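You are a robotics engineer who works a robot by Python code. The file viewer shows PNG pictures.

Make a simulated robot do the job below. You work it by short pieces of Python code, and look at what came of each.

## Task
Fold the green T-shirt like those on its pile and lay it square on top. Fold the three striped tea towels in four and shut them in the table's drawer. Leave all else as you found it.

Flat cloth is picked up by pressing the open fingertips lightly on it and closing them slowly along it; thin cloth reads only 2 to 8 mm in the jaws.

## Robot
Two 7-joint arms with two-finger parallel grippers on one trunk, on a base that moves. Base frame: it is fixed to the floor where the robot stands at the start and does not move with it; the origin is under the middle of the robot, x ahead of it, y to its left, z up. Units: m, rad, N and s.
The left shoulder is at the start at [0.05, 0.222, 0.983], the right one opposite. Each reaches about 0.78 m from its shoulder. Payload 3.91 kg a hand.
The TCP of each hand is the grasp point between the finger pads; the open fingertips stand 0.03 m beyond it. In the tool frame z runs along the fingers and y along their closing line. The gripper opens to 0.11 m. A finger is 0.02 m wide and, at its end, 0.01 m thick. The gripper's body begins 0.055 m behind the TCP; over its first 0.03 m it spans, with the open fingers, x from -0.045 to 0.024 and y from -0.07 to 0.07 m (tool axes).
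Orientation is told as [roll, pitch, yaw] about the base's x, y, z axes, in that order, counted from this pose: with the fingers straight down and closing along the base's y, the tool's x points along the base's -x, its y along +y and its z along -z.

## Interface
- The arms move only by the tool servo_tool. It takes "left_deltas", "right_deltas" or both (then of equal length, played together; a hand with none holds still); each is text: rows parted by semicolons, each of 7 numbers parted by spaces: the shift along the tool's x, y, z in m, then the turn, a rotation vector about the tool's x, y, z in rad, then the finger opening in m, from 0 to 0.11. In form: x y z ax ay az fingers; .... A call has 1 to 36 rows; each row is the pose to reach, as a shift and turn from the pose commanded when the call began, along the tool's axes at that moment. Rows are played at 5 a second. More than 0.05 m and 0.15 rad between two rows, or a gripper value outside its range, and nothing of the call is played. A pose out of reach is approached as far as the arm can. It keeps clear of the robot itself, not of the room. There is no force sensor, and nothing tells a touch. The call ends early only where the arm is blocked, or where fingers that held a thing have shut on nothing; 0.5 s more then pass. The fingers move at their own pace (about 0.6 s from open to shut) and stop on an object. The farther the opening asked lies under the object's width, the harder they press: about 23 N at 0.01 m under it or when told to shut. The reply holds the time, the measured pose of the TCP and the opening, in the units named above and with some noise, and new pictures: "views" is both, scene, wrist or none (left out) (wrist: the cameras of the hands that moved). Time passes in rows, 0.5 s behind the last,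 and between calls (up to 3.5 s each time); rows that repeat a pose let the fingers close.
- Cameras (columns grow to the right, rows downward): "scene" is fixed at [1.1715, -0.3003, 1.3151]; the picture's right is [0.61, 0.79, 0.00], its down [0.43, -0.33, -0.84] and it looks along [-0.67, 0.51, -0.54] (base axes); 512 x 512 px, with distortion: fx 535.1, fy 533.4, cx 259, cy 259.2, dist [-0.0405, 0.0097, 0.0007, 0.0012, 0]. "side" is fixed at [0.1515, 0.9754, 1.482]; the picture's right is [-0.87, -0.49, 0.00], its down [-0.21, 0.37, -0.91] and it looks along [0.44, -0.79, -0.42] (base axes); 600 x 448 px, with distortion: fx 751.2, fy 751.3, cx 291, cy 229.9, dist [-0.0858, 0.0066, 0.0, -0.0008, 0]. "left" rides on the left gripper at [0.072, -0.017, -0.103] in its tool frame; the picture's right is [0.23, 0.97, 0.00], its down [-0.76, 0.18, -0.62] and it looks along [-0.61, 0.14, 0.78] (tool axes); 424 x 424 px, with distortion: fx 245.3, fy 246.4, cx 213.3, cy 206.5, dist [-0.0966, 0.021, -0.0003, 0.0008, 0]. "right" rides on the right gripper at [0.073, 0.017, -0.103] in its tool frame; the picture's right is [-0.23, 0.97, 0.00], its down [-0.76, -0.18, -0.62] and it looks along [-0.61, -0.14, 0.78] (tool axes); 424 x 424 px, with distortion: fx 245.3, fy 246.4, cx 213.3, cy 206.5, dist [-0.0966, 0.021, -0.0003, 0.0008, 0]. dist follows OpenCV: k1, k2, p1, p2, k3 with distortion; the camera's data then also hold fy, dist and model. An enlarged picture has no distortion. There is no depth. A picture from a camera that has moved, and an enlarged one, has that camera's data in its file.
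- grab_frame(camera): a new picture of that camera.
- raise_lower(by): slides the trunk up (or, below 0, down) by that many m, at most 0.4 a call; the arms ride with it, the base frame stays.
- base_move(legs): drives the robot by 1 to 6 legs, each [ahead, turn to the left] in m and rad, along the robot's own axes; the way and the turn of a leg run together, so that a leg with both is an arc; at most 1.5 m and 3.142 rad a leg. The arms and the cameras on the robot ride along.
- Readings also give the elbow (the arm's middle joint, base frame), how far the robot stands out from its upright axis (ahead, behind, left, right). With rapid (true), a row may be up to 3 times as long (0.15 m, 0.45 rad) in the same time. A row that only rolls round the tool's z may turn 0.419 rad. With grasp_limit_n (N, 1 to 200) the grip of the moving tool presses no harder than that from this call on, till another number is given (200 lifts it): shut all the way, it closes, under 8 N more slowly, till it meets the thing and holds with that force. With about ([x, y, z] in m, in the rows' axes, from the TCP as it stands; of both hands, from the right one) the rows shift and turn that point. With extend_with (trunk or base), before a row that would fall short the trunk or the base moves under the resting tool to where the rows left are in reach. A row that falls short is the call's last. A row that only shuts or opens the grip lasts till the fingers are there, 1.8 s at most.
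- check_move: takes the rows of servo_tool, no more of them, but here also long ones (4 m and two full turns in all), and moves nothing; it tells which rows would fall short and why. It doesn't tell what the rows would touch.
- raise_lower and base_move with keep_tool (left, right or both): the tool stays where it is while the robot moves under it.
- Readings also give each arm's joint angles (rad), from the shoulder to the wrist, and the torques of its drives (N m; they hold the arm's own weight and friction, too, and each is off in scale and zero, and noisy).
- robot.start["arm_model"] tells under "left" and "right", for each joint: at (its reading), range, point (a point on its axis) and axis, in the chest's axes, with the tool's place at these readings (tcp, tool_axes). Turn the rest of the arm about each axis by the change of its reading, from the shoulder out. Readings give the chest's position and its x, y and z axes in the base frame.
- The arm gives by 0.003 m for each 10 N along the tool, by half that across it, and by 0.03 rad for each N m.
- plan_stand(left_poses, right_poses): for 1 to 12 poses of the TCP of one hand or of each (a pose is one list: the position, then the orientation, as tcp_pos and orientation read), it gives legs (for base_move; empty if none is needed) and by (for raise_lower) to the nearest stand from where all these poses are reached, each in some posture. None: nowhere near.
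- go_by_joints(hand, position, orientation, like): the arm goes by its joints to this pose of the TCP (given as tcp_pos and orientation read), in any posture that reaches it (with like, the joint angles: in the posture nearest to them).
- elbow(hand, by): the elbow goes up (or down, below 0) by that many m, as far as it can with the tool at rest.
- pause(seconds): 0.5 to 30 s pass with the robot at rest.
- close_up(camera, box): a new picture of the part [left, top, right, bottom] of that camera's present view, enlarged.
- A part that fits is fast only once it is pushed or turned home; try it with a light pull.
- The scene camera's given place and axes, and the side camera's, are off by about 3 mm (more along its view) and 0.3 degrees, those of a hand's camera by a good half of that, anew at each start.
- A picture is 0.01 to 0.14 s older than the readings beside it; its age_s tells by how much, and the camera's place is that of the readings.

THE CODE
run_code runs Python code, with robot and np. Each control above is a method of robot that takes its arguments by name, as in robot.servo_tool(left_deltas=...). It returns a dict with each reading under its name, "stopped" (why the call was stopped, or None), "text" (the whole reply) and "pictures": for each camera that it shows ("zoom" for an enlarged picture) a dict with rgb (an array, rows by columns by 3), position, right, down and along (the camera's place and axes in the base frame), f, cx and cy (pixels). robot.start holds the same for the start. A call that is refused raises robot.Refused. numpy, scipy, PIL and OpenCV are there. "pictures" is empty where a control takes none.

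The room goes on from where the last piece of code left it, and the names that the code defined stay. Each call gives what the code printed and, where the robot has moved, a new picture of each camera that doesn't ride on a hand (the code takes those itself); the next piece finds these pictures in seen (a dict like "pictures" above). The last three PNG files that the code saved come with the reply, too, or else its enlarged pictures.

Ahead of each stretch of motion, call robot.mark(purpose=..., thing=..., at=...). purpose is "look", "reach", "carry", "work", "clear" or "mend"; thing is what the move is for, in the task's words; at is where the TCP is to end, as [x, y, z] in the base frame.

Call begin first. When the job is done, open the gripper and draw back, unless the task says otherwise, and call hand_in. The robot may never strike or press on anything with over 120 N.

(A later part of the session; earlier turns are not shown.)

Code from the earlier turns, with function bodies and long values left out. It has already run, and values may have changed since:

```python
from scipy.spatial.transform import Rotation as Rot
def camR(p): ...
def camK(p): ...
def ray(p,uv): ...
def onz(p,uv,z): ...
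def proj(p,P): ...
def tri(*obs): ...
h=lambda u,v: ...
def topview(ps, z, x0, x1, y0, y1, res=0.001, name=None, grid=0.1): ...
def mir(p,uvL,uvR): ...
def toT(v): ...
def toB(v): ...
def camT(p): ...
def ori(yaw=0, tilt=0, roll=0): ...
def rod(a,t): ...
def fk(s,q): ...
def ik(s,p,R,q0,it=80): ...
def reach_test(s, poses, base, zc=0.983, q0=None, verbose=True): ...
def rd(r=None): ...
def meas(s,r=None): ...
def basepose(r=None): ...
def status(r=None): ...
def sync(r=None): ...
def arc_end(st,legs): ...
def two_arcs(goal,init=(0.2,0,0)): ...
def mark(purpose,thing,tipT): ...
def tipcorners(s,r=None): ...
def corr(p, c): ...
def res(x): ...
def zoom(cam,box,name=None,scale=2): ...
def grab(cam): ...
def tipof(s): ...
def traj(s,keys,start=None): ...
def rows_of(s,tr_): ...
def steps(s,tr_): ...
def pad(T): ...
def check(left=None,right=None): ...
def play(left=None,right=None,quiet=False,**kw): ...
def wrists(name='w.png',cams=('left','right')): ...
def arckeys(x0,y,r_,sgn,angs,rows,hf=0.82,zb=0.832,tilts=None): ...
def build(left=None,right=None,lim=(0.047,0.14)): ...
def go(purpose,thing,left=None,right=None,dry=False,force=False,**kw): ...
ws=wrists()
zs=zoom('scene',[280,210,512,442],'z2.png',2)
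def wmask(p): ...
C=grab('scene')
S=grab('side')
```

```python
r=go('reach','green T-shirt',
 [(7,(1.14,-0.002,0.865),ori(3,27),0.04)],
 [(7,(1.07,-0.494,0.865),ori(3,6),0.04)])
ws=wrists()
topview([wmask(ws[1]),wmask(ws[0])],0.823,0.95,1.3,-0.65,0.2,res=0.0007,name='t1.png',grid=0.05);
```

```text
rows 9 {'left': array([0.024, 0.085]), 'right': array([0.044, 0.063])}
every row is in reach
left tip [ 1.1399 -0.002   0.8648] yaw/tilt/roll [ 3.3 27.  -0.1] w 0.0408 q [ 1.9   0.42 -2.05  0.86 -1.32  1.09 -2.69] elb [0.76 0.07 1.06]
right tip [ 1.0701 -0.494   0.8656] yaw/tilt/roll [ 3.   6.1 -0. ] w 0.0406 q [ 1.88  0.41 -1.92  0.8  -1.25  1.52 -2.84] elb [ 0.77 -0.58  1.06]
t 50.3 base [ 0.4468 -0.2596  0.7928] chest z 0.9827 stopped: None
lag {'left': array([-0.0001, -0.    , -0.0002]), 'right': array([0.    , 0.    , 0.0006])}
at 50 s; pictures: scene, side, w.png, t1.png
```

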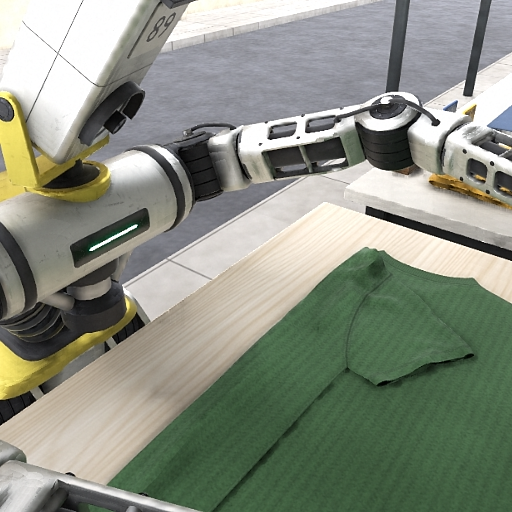

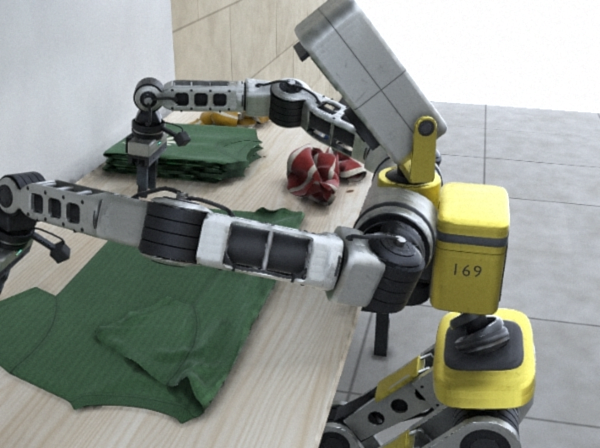

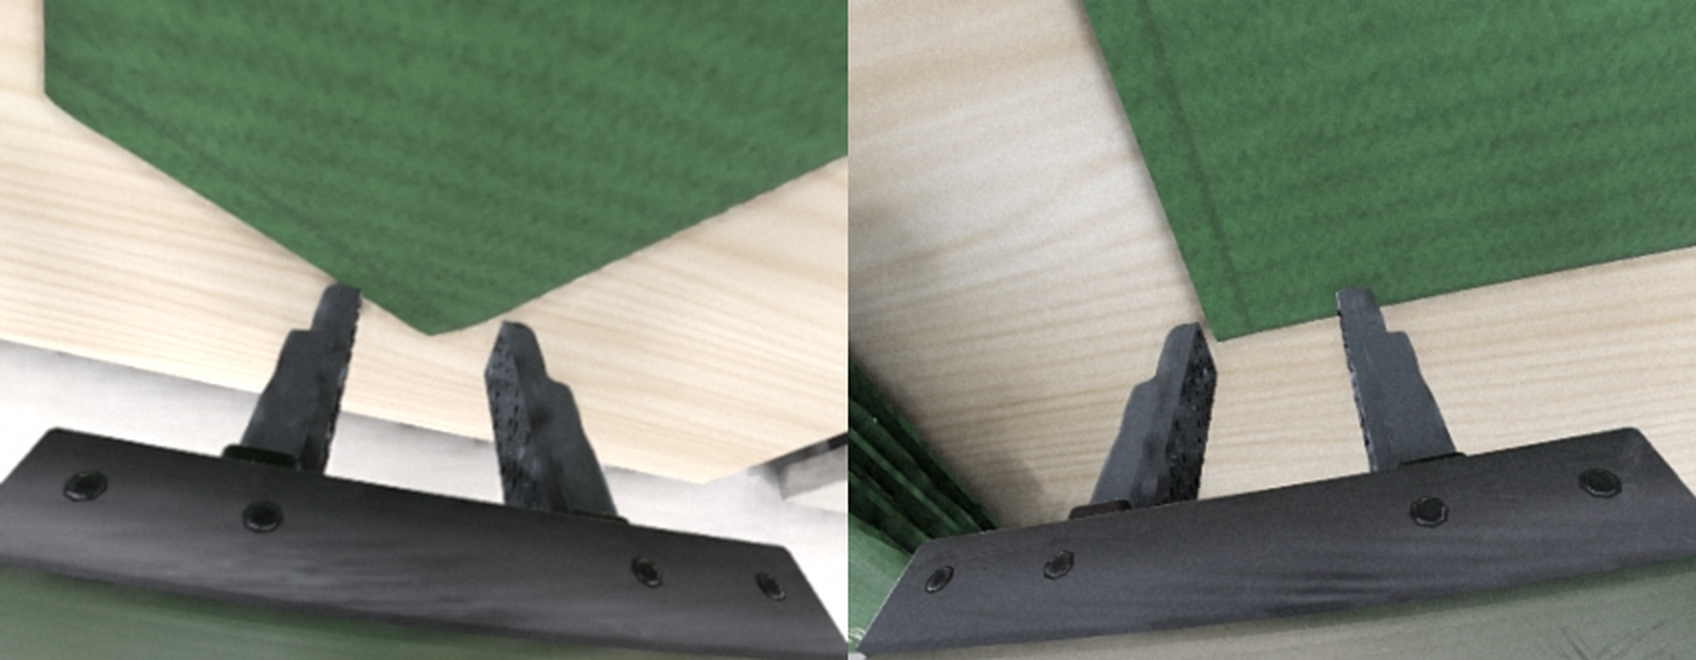

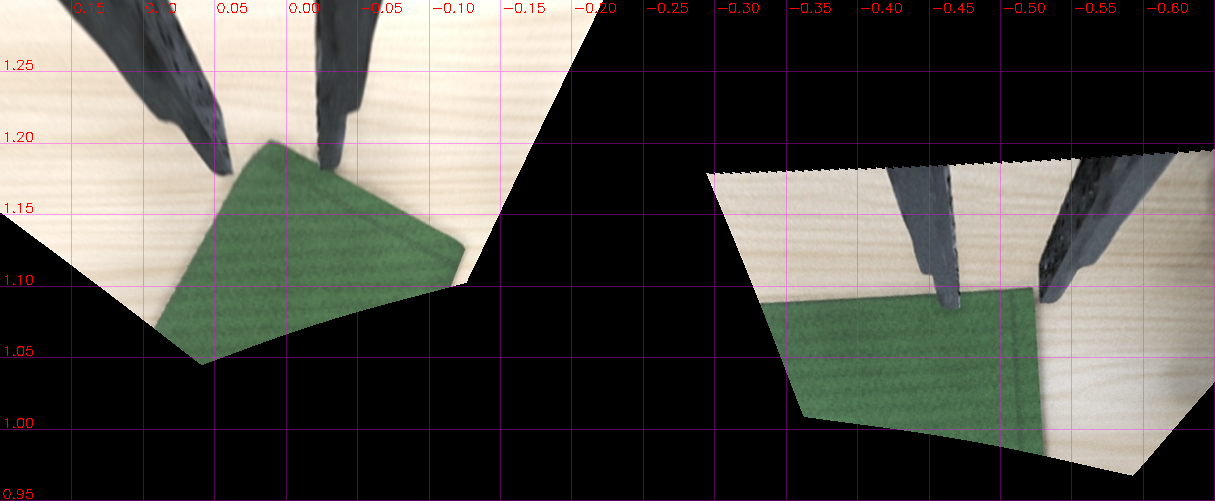

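```python
def pz(R,z=0.8195): return z+0.01*abs(R[2,0])
RL,RR=ori(3,29),ori(3,5)
zl_,zr_=pz(RL),pz(RR)
r=go('work','green T-shirt',
 [(4,(1.17,0.0,zl_),RL,0.04),(1,None,None,None),(5,None,None,0.013),(2,None,None,0.0),(1,None,None,0.0),(3,(1.155,-0.001,0.865),ori(3,29),None)],
 [(4,(1.083,-0.498,zr_),RR,0.04),(1,None,None,None),(5,(1.083,-0.492,zr_),None,0.013),(2,None,None,0.0),(1,None,None,0.0),(3,(1.075,-0.493,0.845),ori(3,10),None)])
ws=wrists()
```

```text
rows 16 {'left': array([0.021, 0.01 ]), 'right': array([0.016, 0.036])}
every row is in reach
left tip [ 1.1551 -0.0004  0.8656] yaw/tilt/roll [ 3.  28.9 -0.2] w 0.0031 q [ 1.87  0.39 -2.02  0.77 -1.33  1.08 -2.73] elb [0.77 0.06 1.06]
right tip [ 1.0745 -0.4928  0.8451] yaw/tilt/roll [ 3.  10.2 -0.1] w 0.0044 q [ 1.87  0.48 -1.92  0.94 -1.3   1.4  -2.76] elb [ 0.77 -0.6   1.06]
t 55.6 base [ 0.4468 -0.2596  0.7928] chest z 0.9826 stopped: None
lag {'left': array([0.0001, 0.0007, 0.0007]), 'right': array([-0.0006,  0.0003,  0.0001])}
at 56 s; pictures: scene, side, w.png
```

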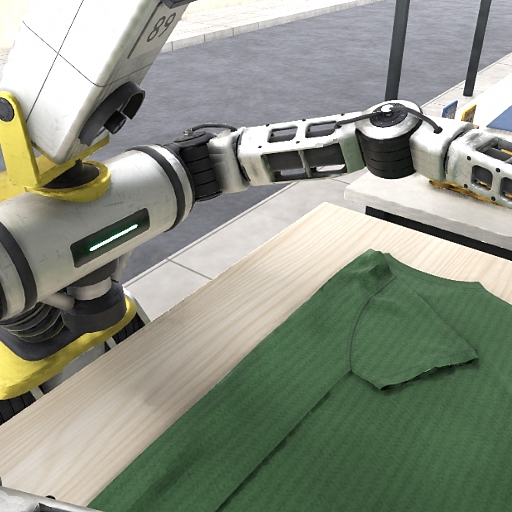

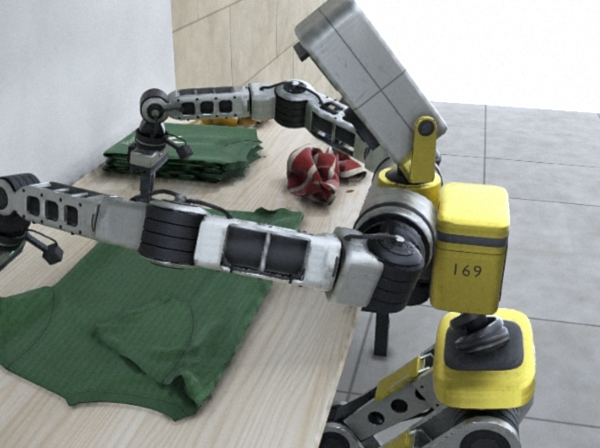

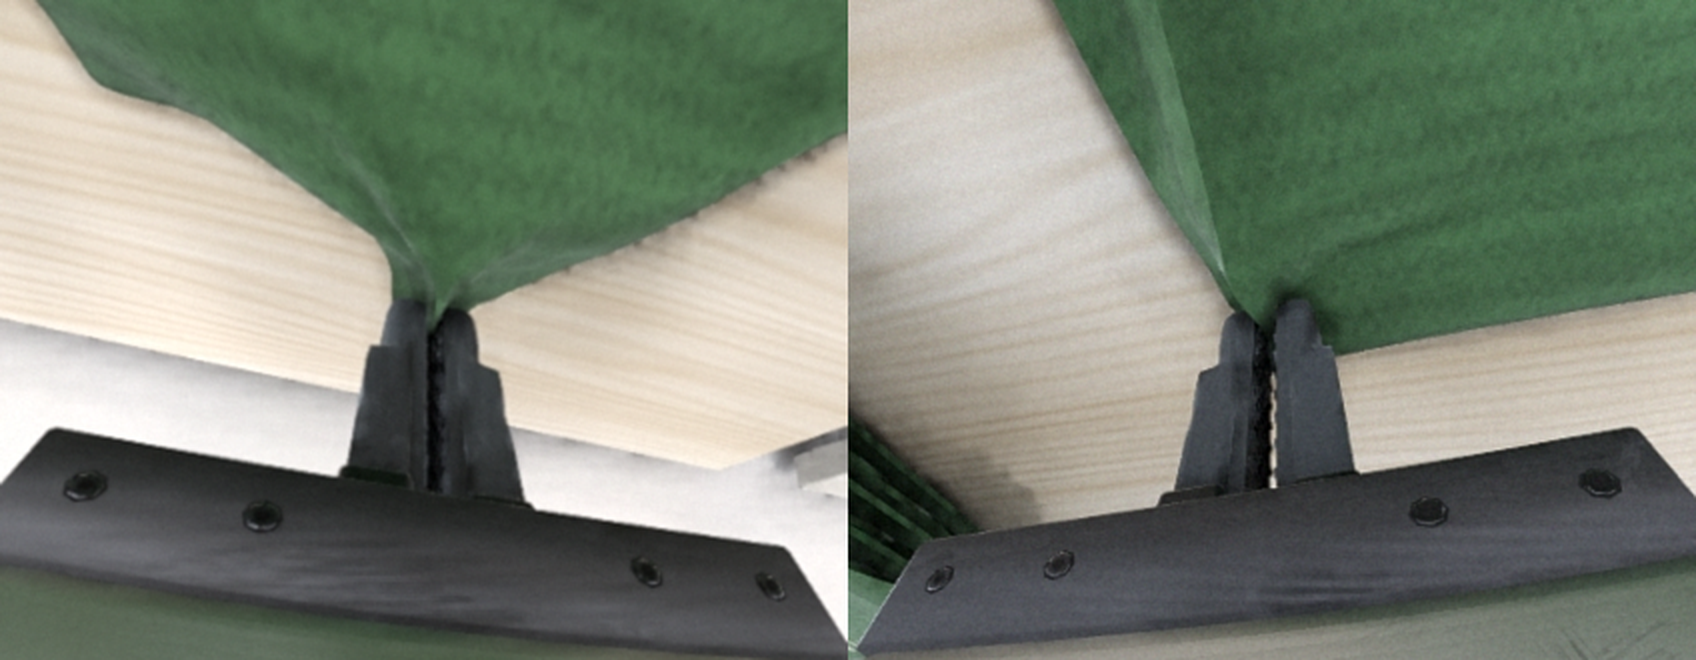

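```python
r=go('work','green T-shirt',
 [(3,(1.115,-0.003,0.925),ori(3,29),None),(3,(1.045,-0.007,0.965),ori(3,31),None),(3,(0.97,-0.011,0.96),ori(3,34),None),(3,(0.905,-0.014,0.915),ori(3,38),None),(4,(0.868,-0.016,0.856),ori(3,40),None)],
 [(3,(1.058,-0.494,0.868),ori(3,18),None),(3,(1.03,-0.495,0.884),ori(3,27),None),(3,(1.0,-0.497,0.883),ori(3,36),None),(3,(0.972,-0.498,0.868),ori(3,44),None),(4,(0.955,-0.499,0.848),ori(3,50),None)])
ws=wrists();C=grab('scene');S=grab('side')
topview([S,wmask(ws[1]),wmask(ws[0])],0.828,0.6,1.15,-0.65,0.25,res=0.0008,name='t1.png',grid=0.05);zd=zoom('side',[0,230,290,448],'z1.png',2)
```

```text
rows 16 {'left': array([0.03 , 0.025]), 'right': array([0.013, 0.053])}
every row is in reach
left tip [ 0.8679 -0.0161  0.8564] yaw/tilt/roll [ 2.9 39.8 -0. ] w 0.0031 q [ 2.28  1.17 -2.15  2.46 -2.03  1.25 -1.74] elb [0.6  0.23 1.06]
right tip [ 0.9546 -0.4988  0.8476] yaw/tilt/roll [ 3.  50.2 -0.2] w 0.0044 q [ 2.07  1.16 -2.11  2.26 -2.33  1.02 -1.81] elb [ 0.63 -0.74  1.04]
t 59.5 base [ 0.4468 -0.2596  0.7928] chest z 0.9835 stopped: None
lag {'left': array([-0.    , -0.    ,  0.0004]), 'right': array([-0.0004,  0.0004, -0.0005])}
at 60 s; pictures: scene, side, w.png, t1.png, z1.png
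```

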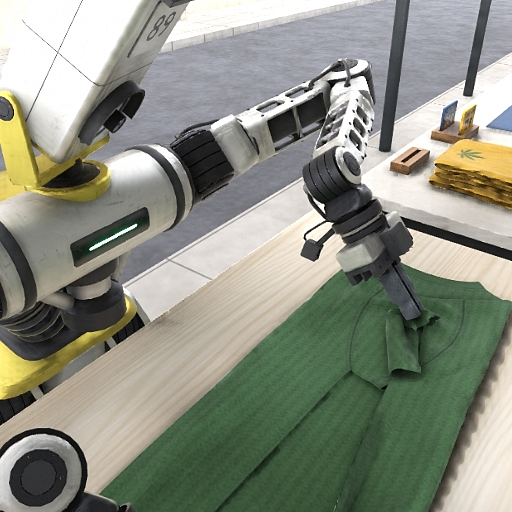

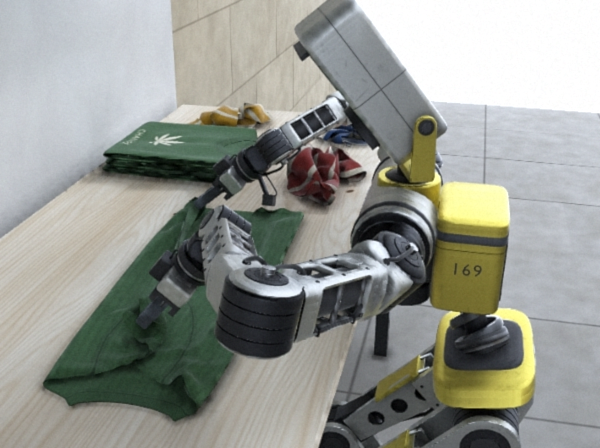

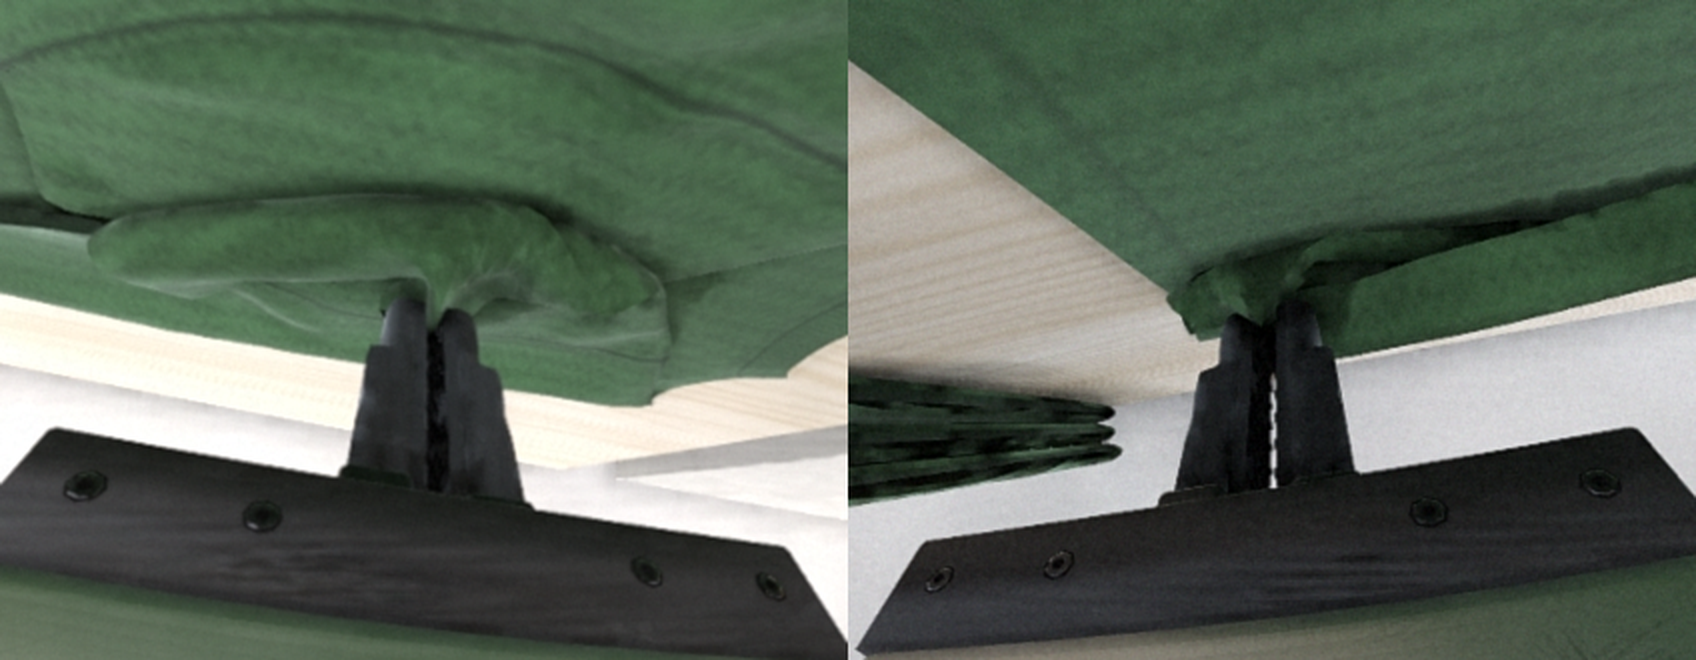

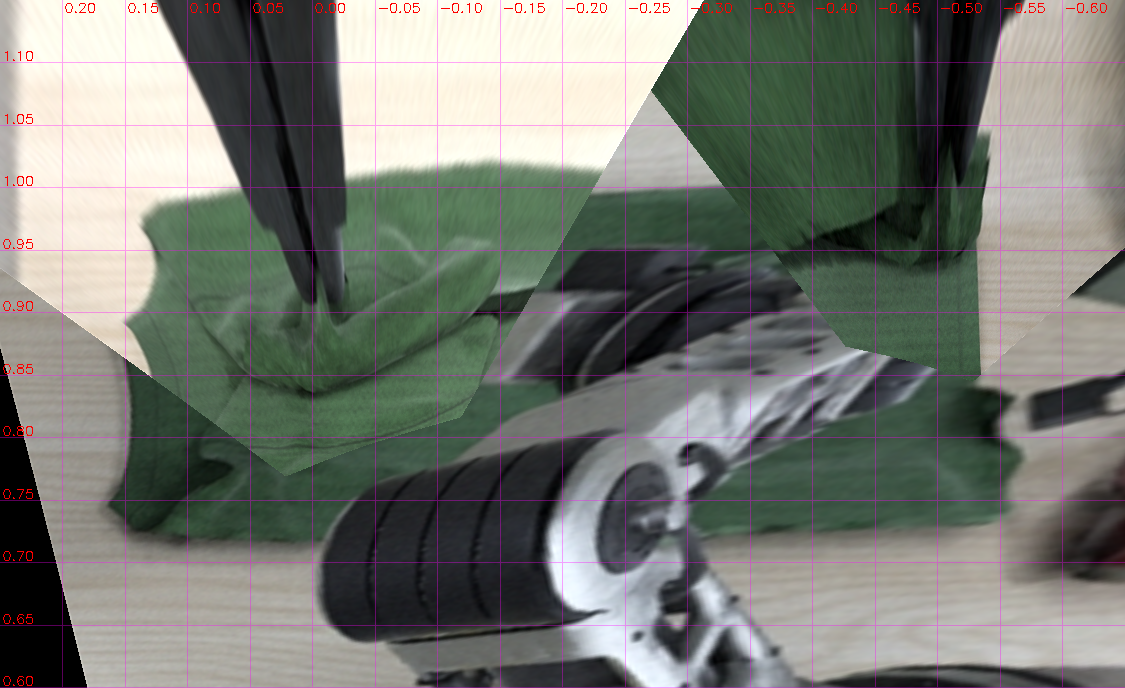

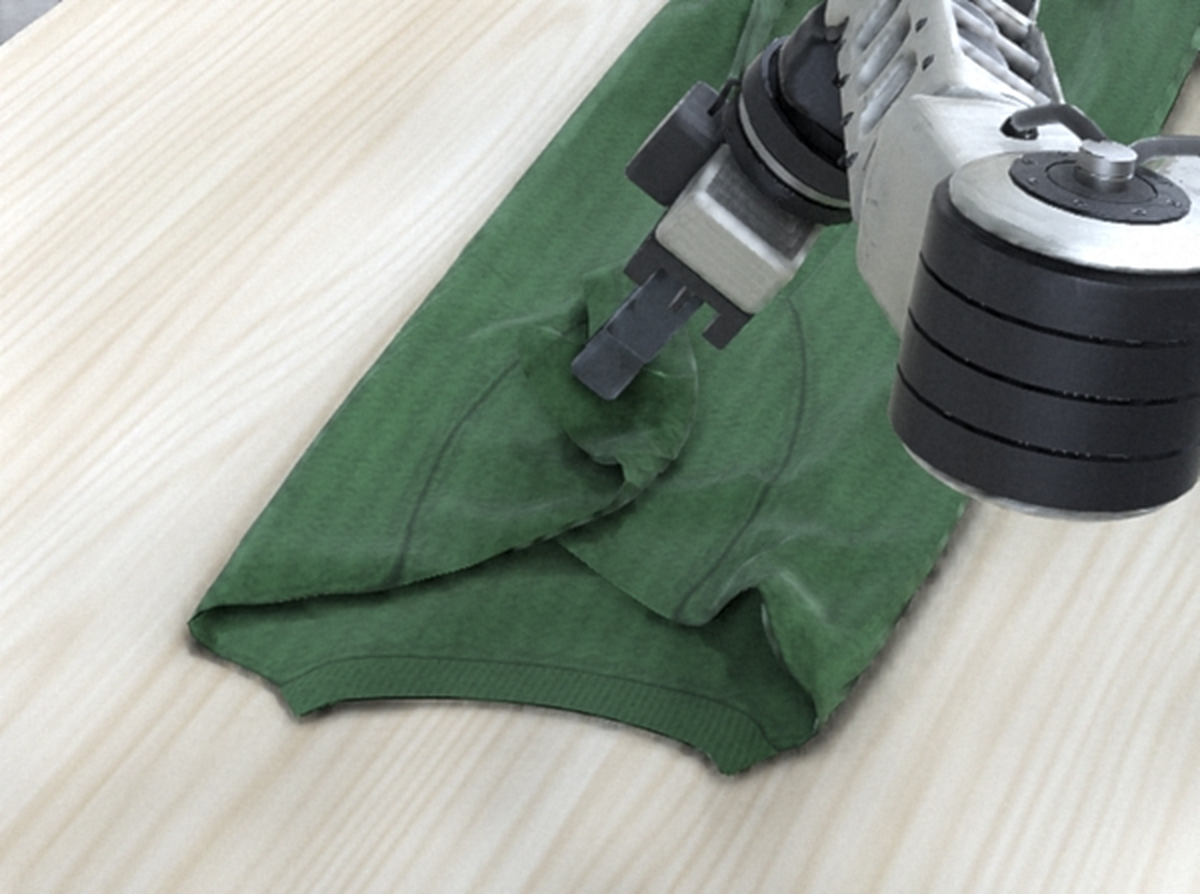

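```python
topview([S,C],0.828,0.6,1.15,-0.65,0.25,res=0.0008,name='t1.png',grid=0.05);zd=zoom('side',[140,160,320,280],'z1.png',2)
```

```text
at 60 s; pictures: t1.png, z1.png
```

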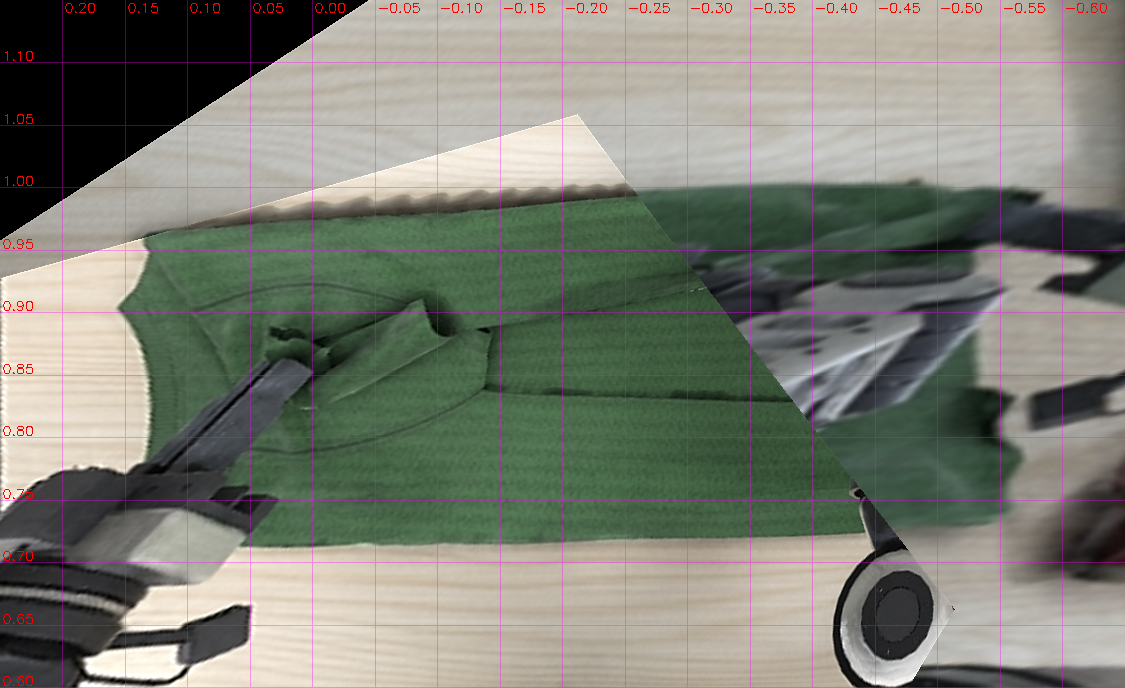

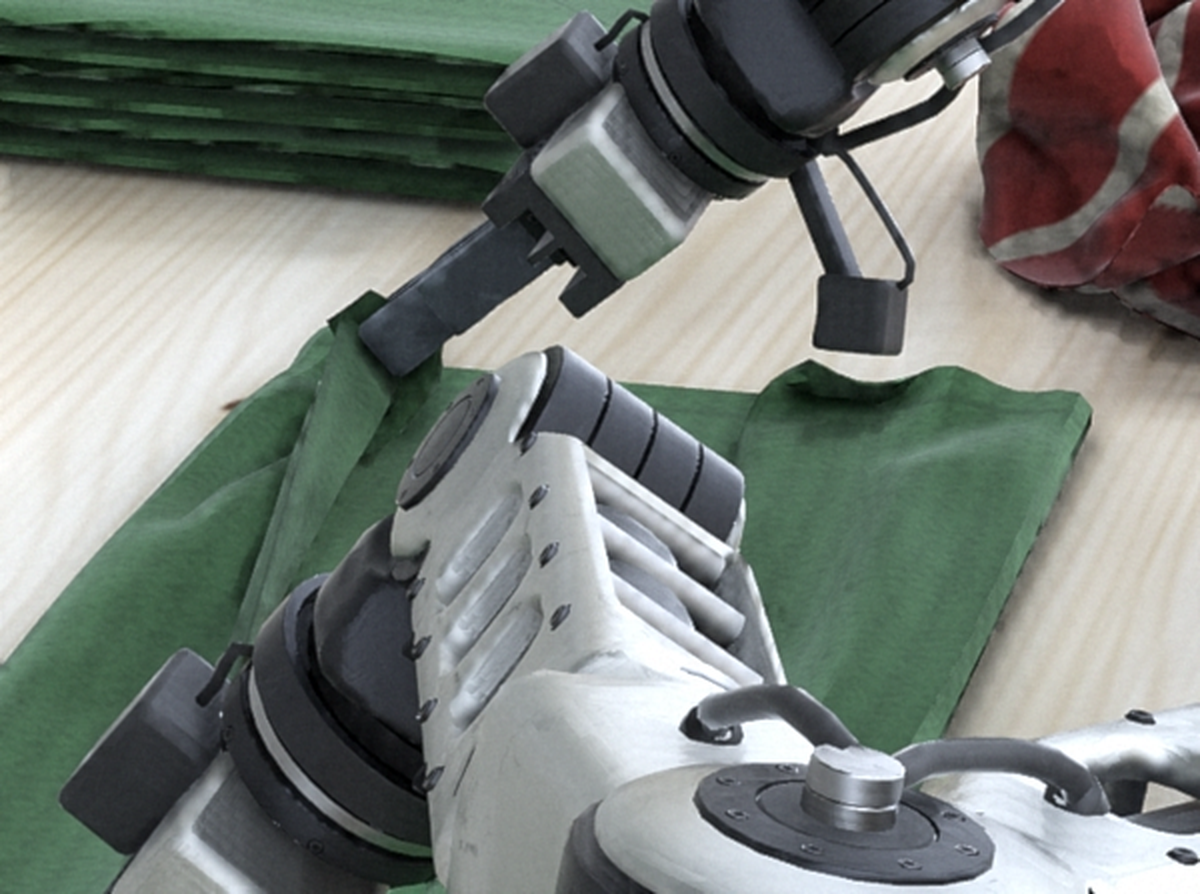

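```python
r=go('work','green T-shirt',
 [(2,(0.868,-0.016,0.858),None,0.035),(3,(0.905,-0.015,0.868),ori(3,35),None),(3,(0.925,-0.012,0.84),ori(3,25),None),(5,(0.82,-0.008,0.834),ori(3,10),None),(4,(0.725,-0.005,0.835),ori(3,-5),None),(4,(0.74,-0.02,0.94),ori(3,-8),None)],
 [(2,(0.955,-0.499,0.85),None,0.03),(3,(0.98,-0.495,0.862),ori(3,38),None),(3,(0.99,-0.49,0.838),ori(3,24),0.025),(5,(0.93,-0.5,0.831),ori(3,12),None),(4,(0.865,-0.515,0.83),ori(3,2),None),(4,(0.82,-0.53,0.95),ori(3,-5),0.045)])
ws=wrists();C=grab('scene');S=grab('side')
topview([S,wmask(ws[1]),wmask(ws[0])],0.828,0.6,1.15,-0.65,0.25,res=0.0008,name='t1.png',grid=0.05);zd=zoom('side',[0,190,330,448],'z1.png',2)
```

```text
rows 21 {'left': array([0.037, 0.072]), 'right': array([0.044, 0.085])}
every row is in reach
left tip [ 0.74   -0.0197  0.9407] yaw/tilt/roll [ 2.9 -8.  -0.2] w 0.0351 q [ 2.48  1.03 -1.98  2.1  -0.86  1.76 -2.07] elb [0.6  0.21 1.11]
right tip [ 0.8196 -0.5295  0.9501] yaw/tilt/roll [ 3.1 -5.1  0. ] w 0.045 q [ 2.39  1.   -1.98  1.83 -1.02  1.82 -2.39] elb [ 0.63 -0.72  1.11]
t 69.2 base [ 0.4468 -0.2596  0.7928] chest z 0.983 stopped: None
lag {'left': array([0.    , 0.0004, 0.0007]), 'right': array([-0.0004,  0.0006,  0.0001])}
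at 69 s; pictures: scene, side, w.png, t1.png, z1.png
```

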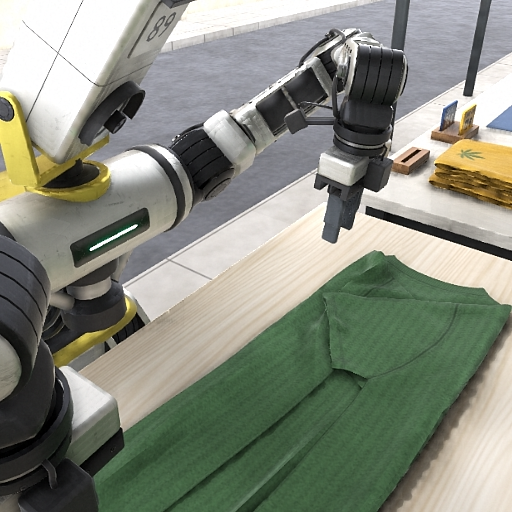

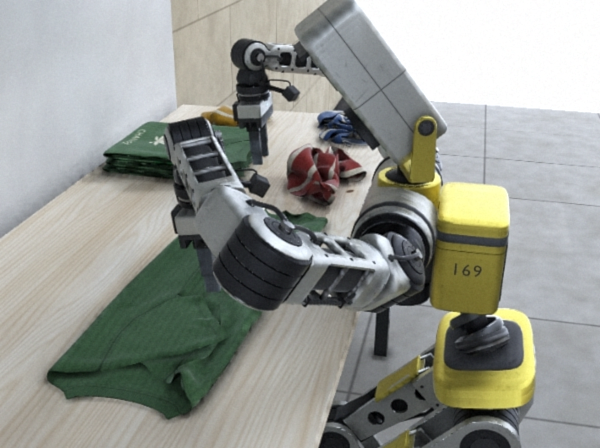

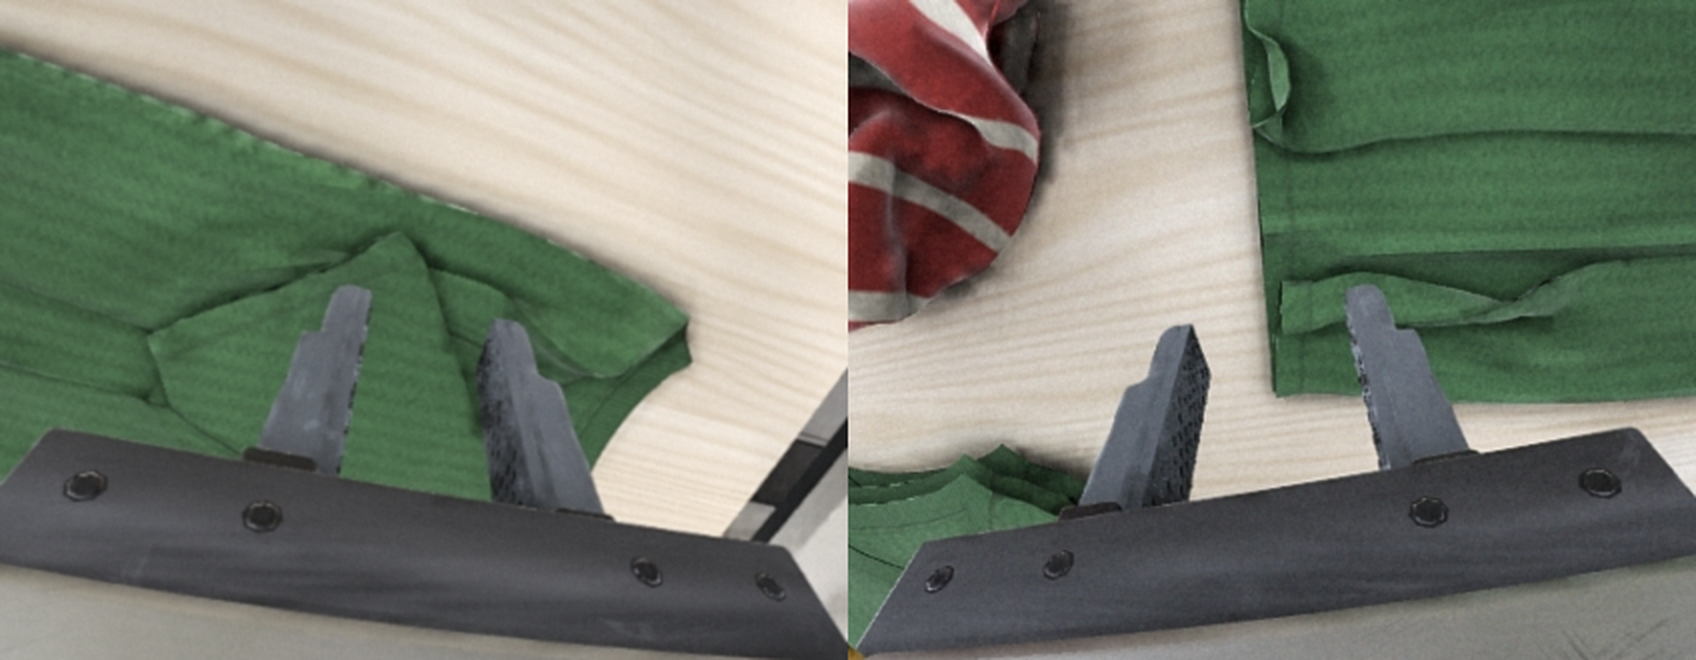

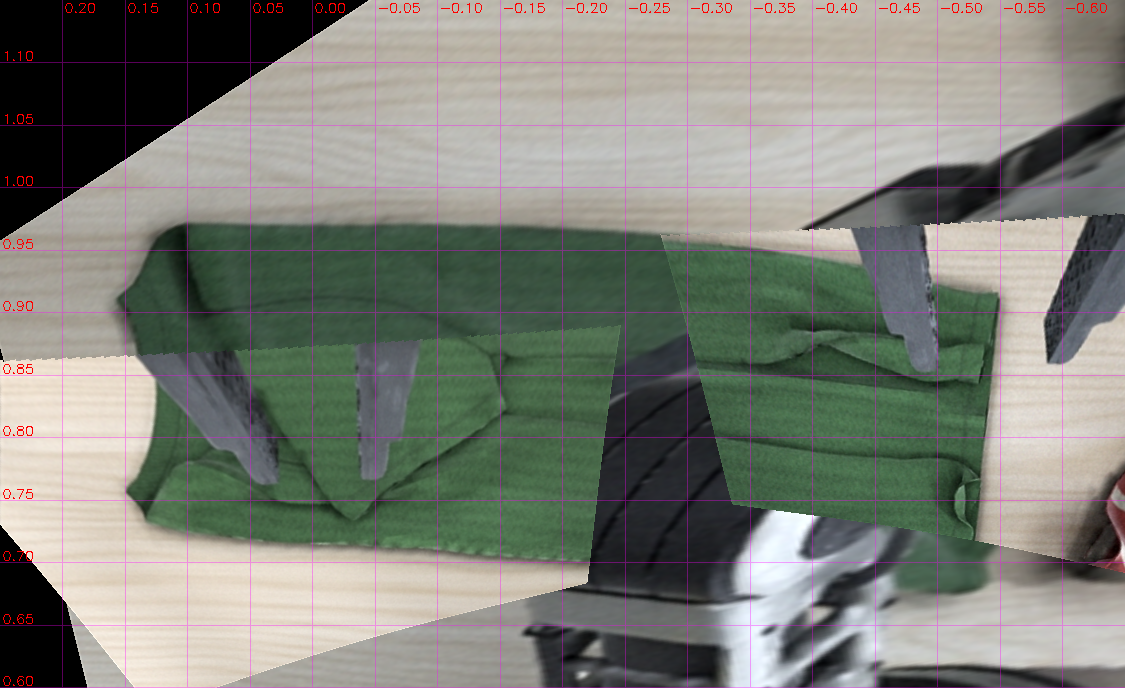

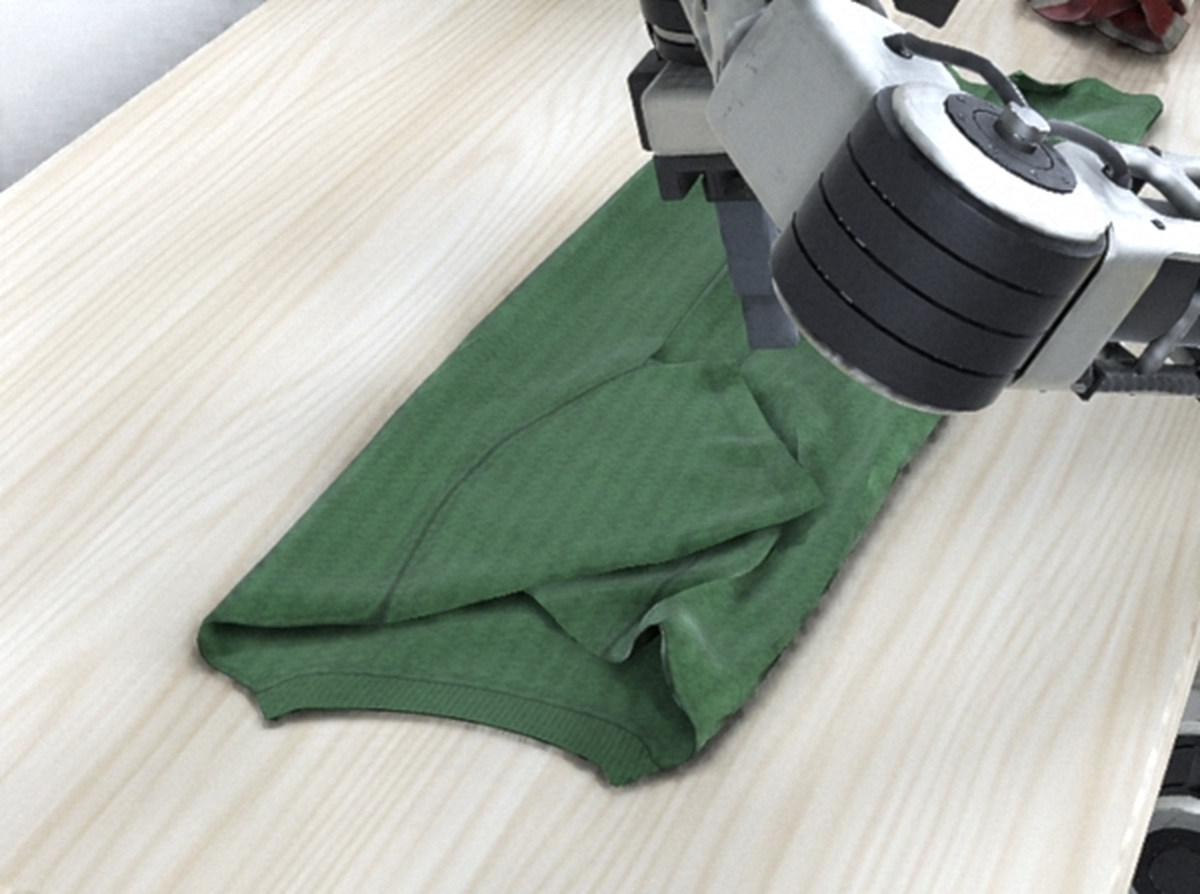

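```python
def orp(yaw,tilt,pitch,head=0): return Rot.from_euler('z',head,degrees=True).as_matrix()@Rot.from_euler('y',-pitch,degrees=True).as_matrix()@ori(yaw,tilt)
def rz(a_): return Rot.from_euler('z',a_,degrees=True).as_matrix()
mark('reach','green T-shirt',[0.63,-0.02,0.97])
r=robot.base_move(legs=[[-0.112,0]]);status(r);sync()
PL=np.array([0.838,-0.178,0.8205]);PR=np.array([0.808,-0.47,0.8205])
def slidekeys(n=6):
    KL,KR=[],[]
    for i in range(1,n+1):
        f=i/n;an=-85*f
        piv=PL+np.array([(0.95-0.838)*min(1,f*1.15),(-0.265+0.178)*f**2,0])
        RL=rz(an)@ori(88,0);RL=Rot.from_euler('y',-13*f,degrees=True).as_matrix()@RL
        KL.append((3,piv+[0,0,0.0025*f],RL,None));KR.append((3,piv+rz(an)@(PR-PL),ori(-5+an,-12*f),None))
        KR[-1][1][2]=pz(KR[-1][2],0.8205)
    return KL,KR
KL,KR=slidekeys()
A_L=[(10,PL+[0,0,0.04],ori(88,0),0.0),(3,PL,None,None),(1,None,None,None)]
A_R=[(10,PR+[0,0,0.04],ori(-5,0),0.02),(3,PR,None,None),(1,None,None,None)]
go('work','green T-shirt',A_L+KL,A_R+KR,dry=True)
```

```text
left tip [ 0.6308 -0.0216  0.9403] yaw/tilt/roll [ 2.7 -7.9 -0.2] w 0.0351 q [ 2.48  1.03 -1.98  2.1  -0.87  1.76 -2.07] elb [0.5  0.21 1.11]
right tip [ 0.7093 -0.5316  0.9501] yaw/tilt/roll [ 3. -5.  0.] w 0.045 q [ 2.39  1.   -1.98  1.83 -1.02  1.82 -2.39] elb [ 0.52 -0.72  1.11]
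t 70.6 base [ 0.3384 -0.2592  0.2772] chest z 0.983 stopped: None
rows 36 {'left': array([0.028, 0.133]), 'right': array([0.021, 0.092])}
every row is in reach
NOT PLAYED
at 71 s; pictures: scene, side
```

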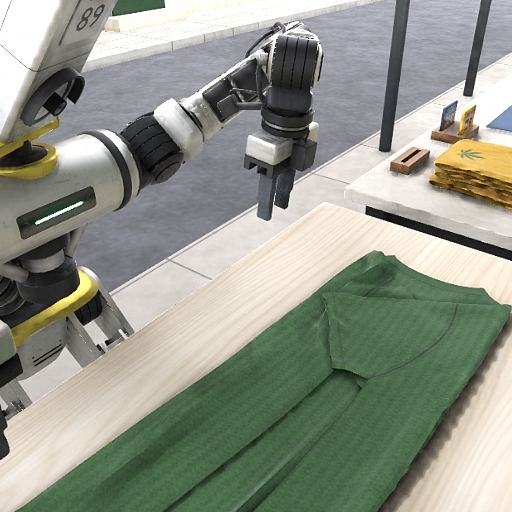

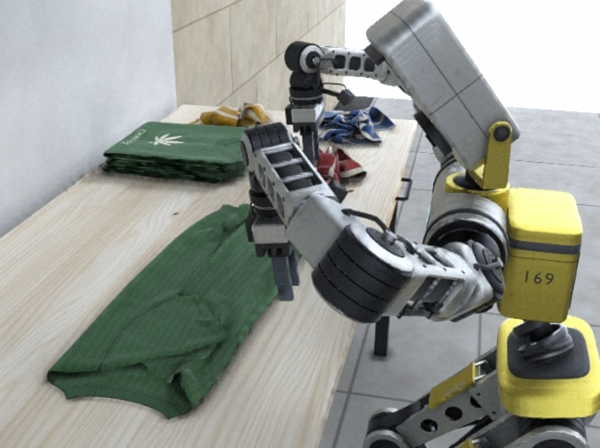

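```python
C=grab('scene');print(proj(C,np.array([PL,PR])))
r=go('reach','green T-shirt',A_L[:2],A_R[:2])
r=go('work','green T-shirt',KL[:2],KR[:2])
C=grab('scene');S=grab('side');ws=wrists()
topview([S,C],0.828,0.5,1.35,-0.7,0.25,res=0.001,name='t1.png');
```

```text
[[332.2894 393.6863]
 [134.8062 572.3992]]
rows 17 {'left': array([0.028, 0.133]), 'right': array([0.017, 0.015])}
every row is in reach
left tip [ 0.8378 -0.1785  0.8226] yaw/tilt/roll [87.8  0.2 -0.2] w 0.0 q [ 2.1   0.24 -2.19  1.38 -0.95  1.26 -0.74] elb [0.65 0.02 1.12]
right tip [ 0.8076 -0.4696  0.8227] yaw/tilt/roll [-4.8 -0.  -0.2] w 0.02 q [ 2.06  0.74 -2.06  1.67 -1.23  1.4  -2.23] elb [ 0.6  -0.67  1.08]
t 74.4 base [ 0.3419 -0.2604  0.2199] chest z 0.9835 stopped: None
lag {'left': array([-0.0003, -0.0006,  0.0021]), 'right': array([-0.0003,  0.0005,  0.0022])}
rows 6 {'left': array([0.009, 0.093]), 'right': array([0.021, 0.092])}
every row is in reach
left tip [ 0.8802 -0.1878  0.823 ] yaw/tilt/roll [59.6  2.  -3.7] w 0.0 q [ 2.    0.2  -2.11  1.21 -1.05  1.29 -1.27] elb [0.66 0.01 1.1 ]
right tip [ 0.7164 -0.4311  0.8231] yaw/tilt/roll [-33.2  -3.8   0.2] w 0.02 q [ 2.18  0.8  -2.1   2.02 -1.15  1.34 -1.5 ] elb [ 0.58 -0.68  1.1 ]
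t 76.2 base [ 0.3419 -0.2604  0.2199] chest z 0.9824 stopped: None
lag {'left': array([-0.0006, -0.0001,  0.0017]), 'right': array([ 0.0003, -0.0007,  0.0019])}
at 76 s; pictures: scene, side, w.png, t1.png
```

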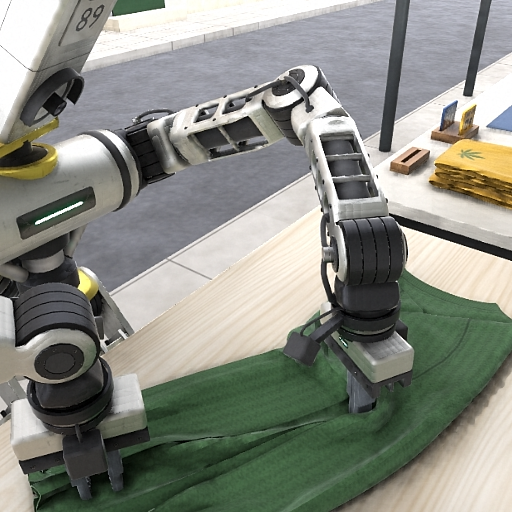

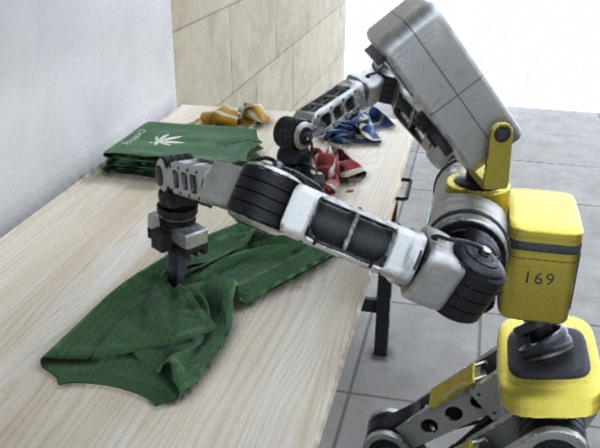

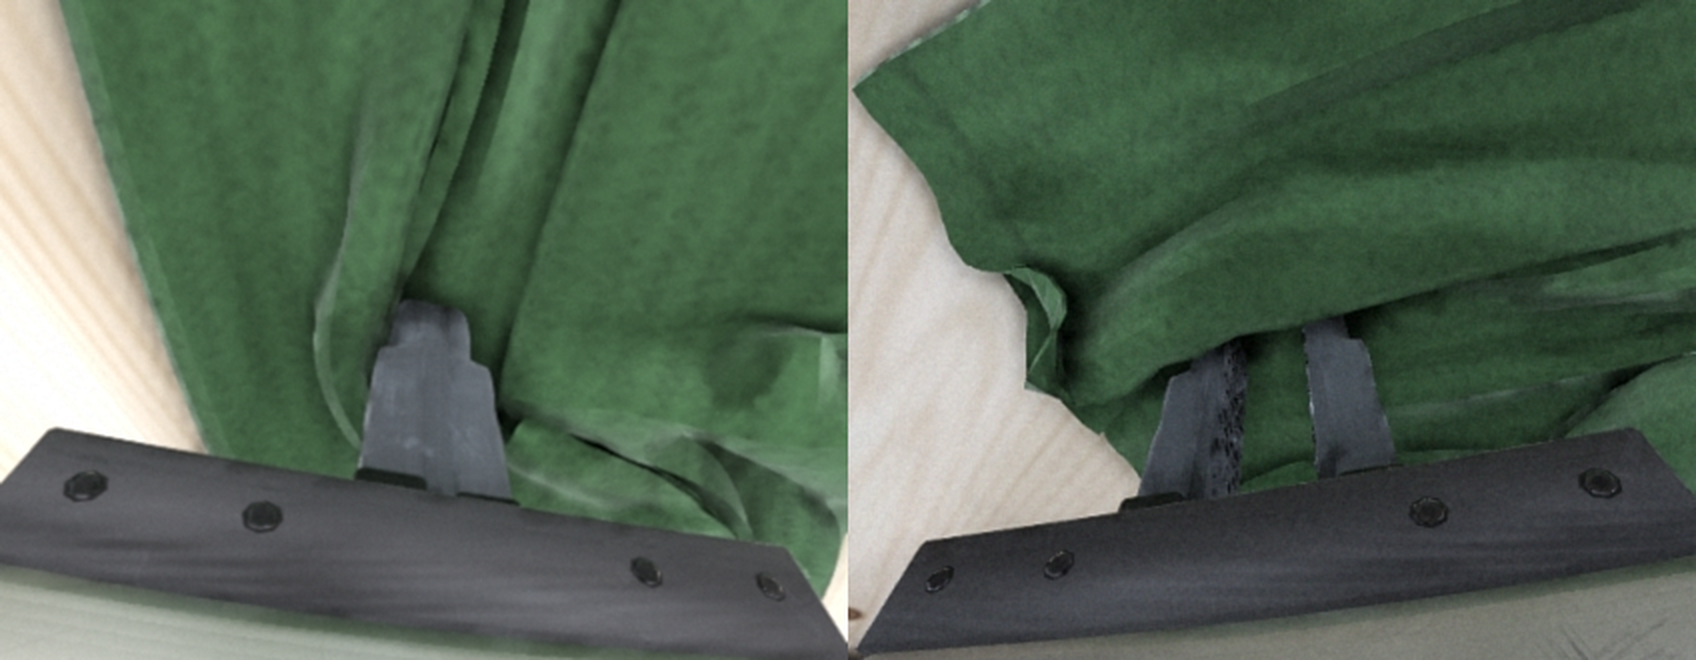

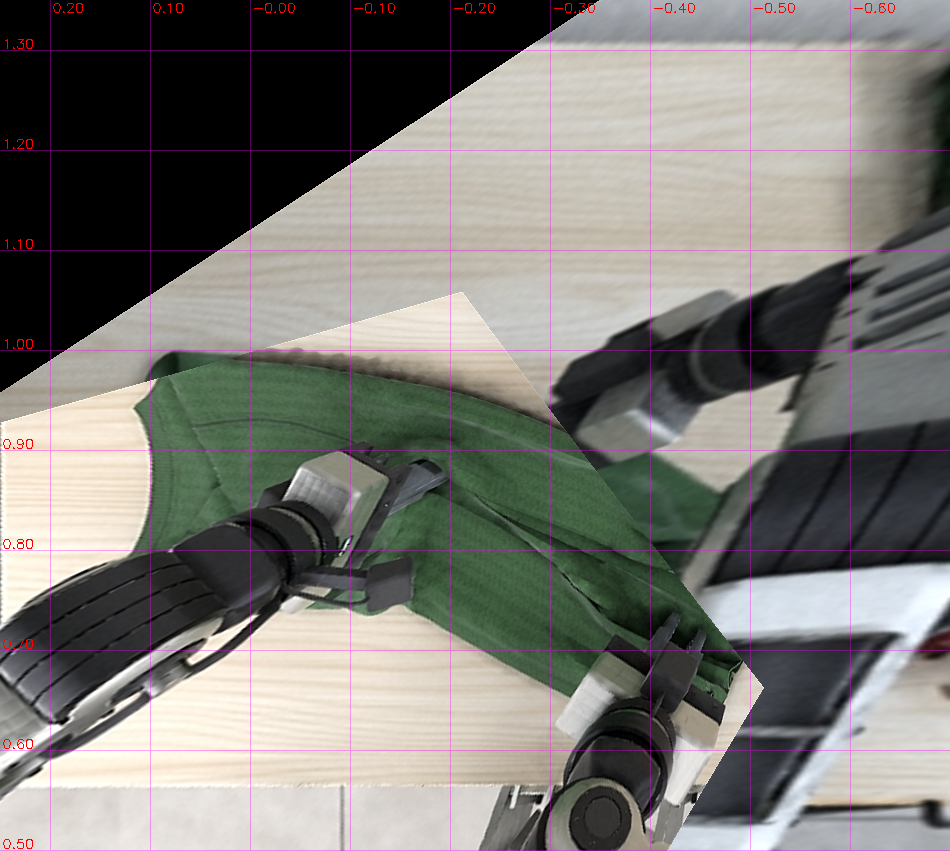

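```python
def slidepose(f):
    an=-85*f;piv=PL+np.array([(0.95-0.838)*min(1,f*1.15),(-0.265+0.178)*f**2,0])
    RL=Rot.from_euler('y',-13*f,degrees=True).as_matrix()@rz(an)@ori(88,0);RR=ori(-5+an,-12*f)
    pr=piv+rz(an)@(PR-PL);pr[2]=pz(RR,0.8205);return piv+[0,0,0.0025*f],RL,pr,RR
pl,RL,pr,RR=slidepose(0.2);pl[0]-=0.008
r=go('mend','green T-shirt',[(4,pl,RL,None),(3,pl+[0,0,0.05],None,None),(7,(0.72,-0.2,1.02),ori(70,-10),0.04)],
                            [(4,pr,RR,None),(3,pr+[0,0,0.05],None,None),(7,(0.78,-0.56,1.0),ori(-60,-8),0.04)])
C=grab('scene');S=grab('side');ws=wrists()
topview([S,C],0.828,0.5,1.15,-0.7,0.25,res=0.0008,name='t1.png');
topview([wmask(ws[0]),wmask(ws[1])],0.828,0.5,1.15,-0.7,0.25,res=0.0008,name='t2.png');
```

```text
rows 14 {'left': array([0.039, 0.059]), 'right': array([0.034, 0.119])}
every row is in reach
left tip [ 0.7203 -0.2003  1.0204] yaw/tilt/roll [ 69.8 -10.2   0. ] w 0.0403 q [ 2.44  0.42 -1.89  1.54 -0.66  1.57 -0.9 ] elb [0.57 0.07 1.19]
right tip [ 0.7793 -0.5601  0.9998] yaw/tilt/roll [-59.9  -8.1  -0.3] w 0.04 q [ 2.41  0.84 -2.08  1.36 -0.94  1.85 -1.61] elb [ 0.54 -0.69  1.13]
t 80.1 base [ 0.3419 -0.2604  0.2199] chest z 0.9832 stopped: None
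lag {'left': array([ 0.0004, -0.0002,  0.0004]), 'right': array([-0.0005, -0.    , -0.0002])}
at 80 s; pictures: scene, side, w.png, t1.png, t2.png
```

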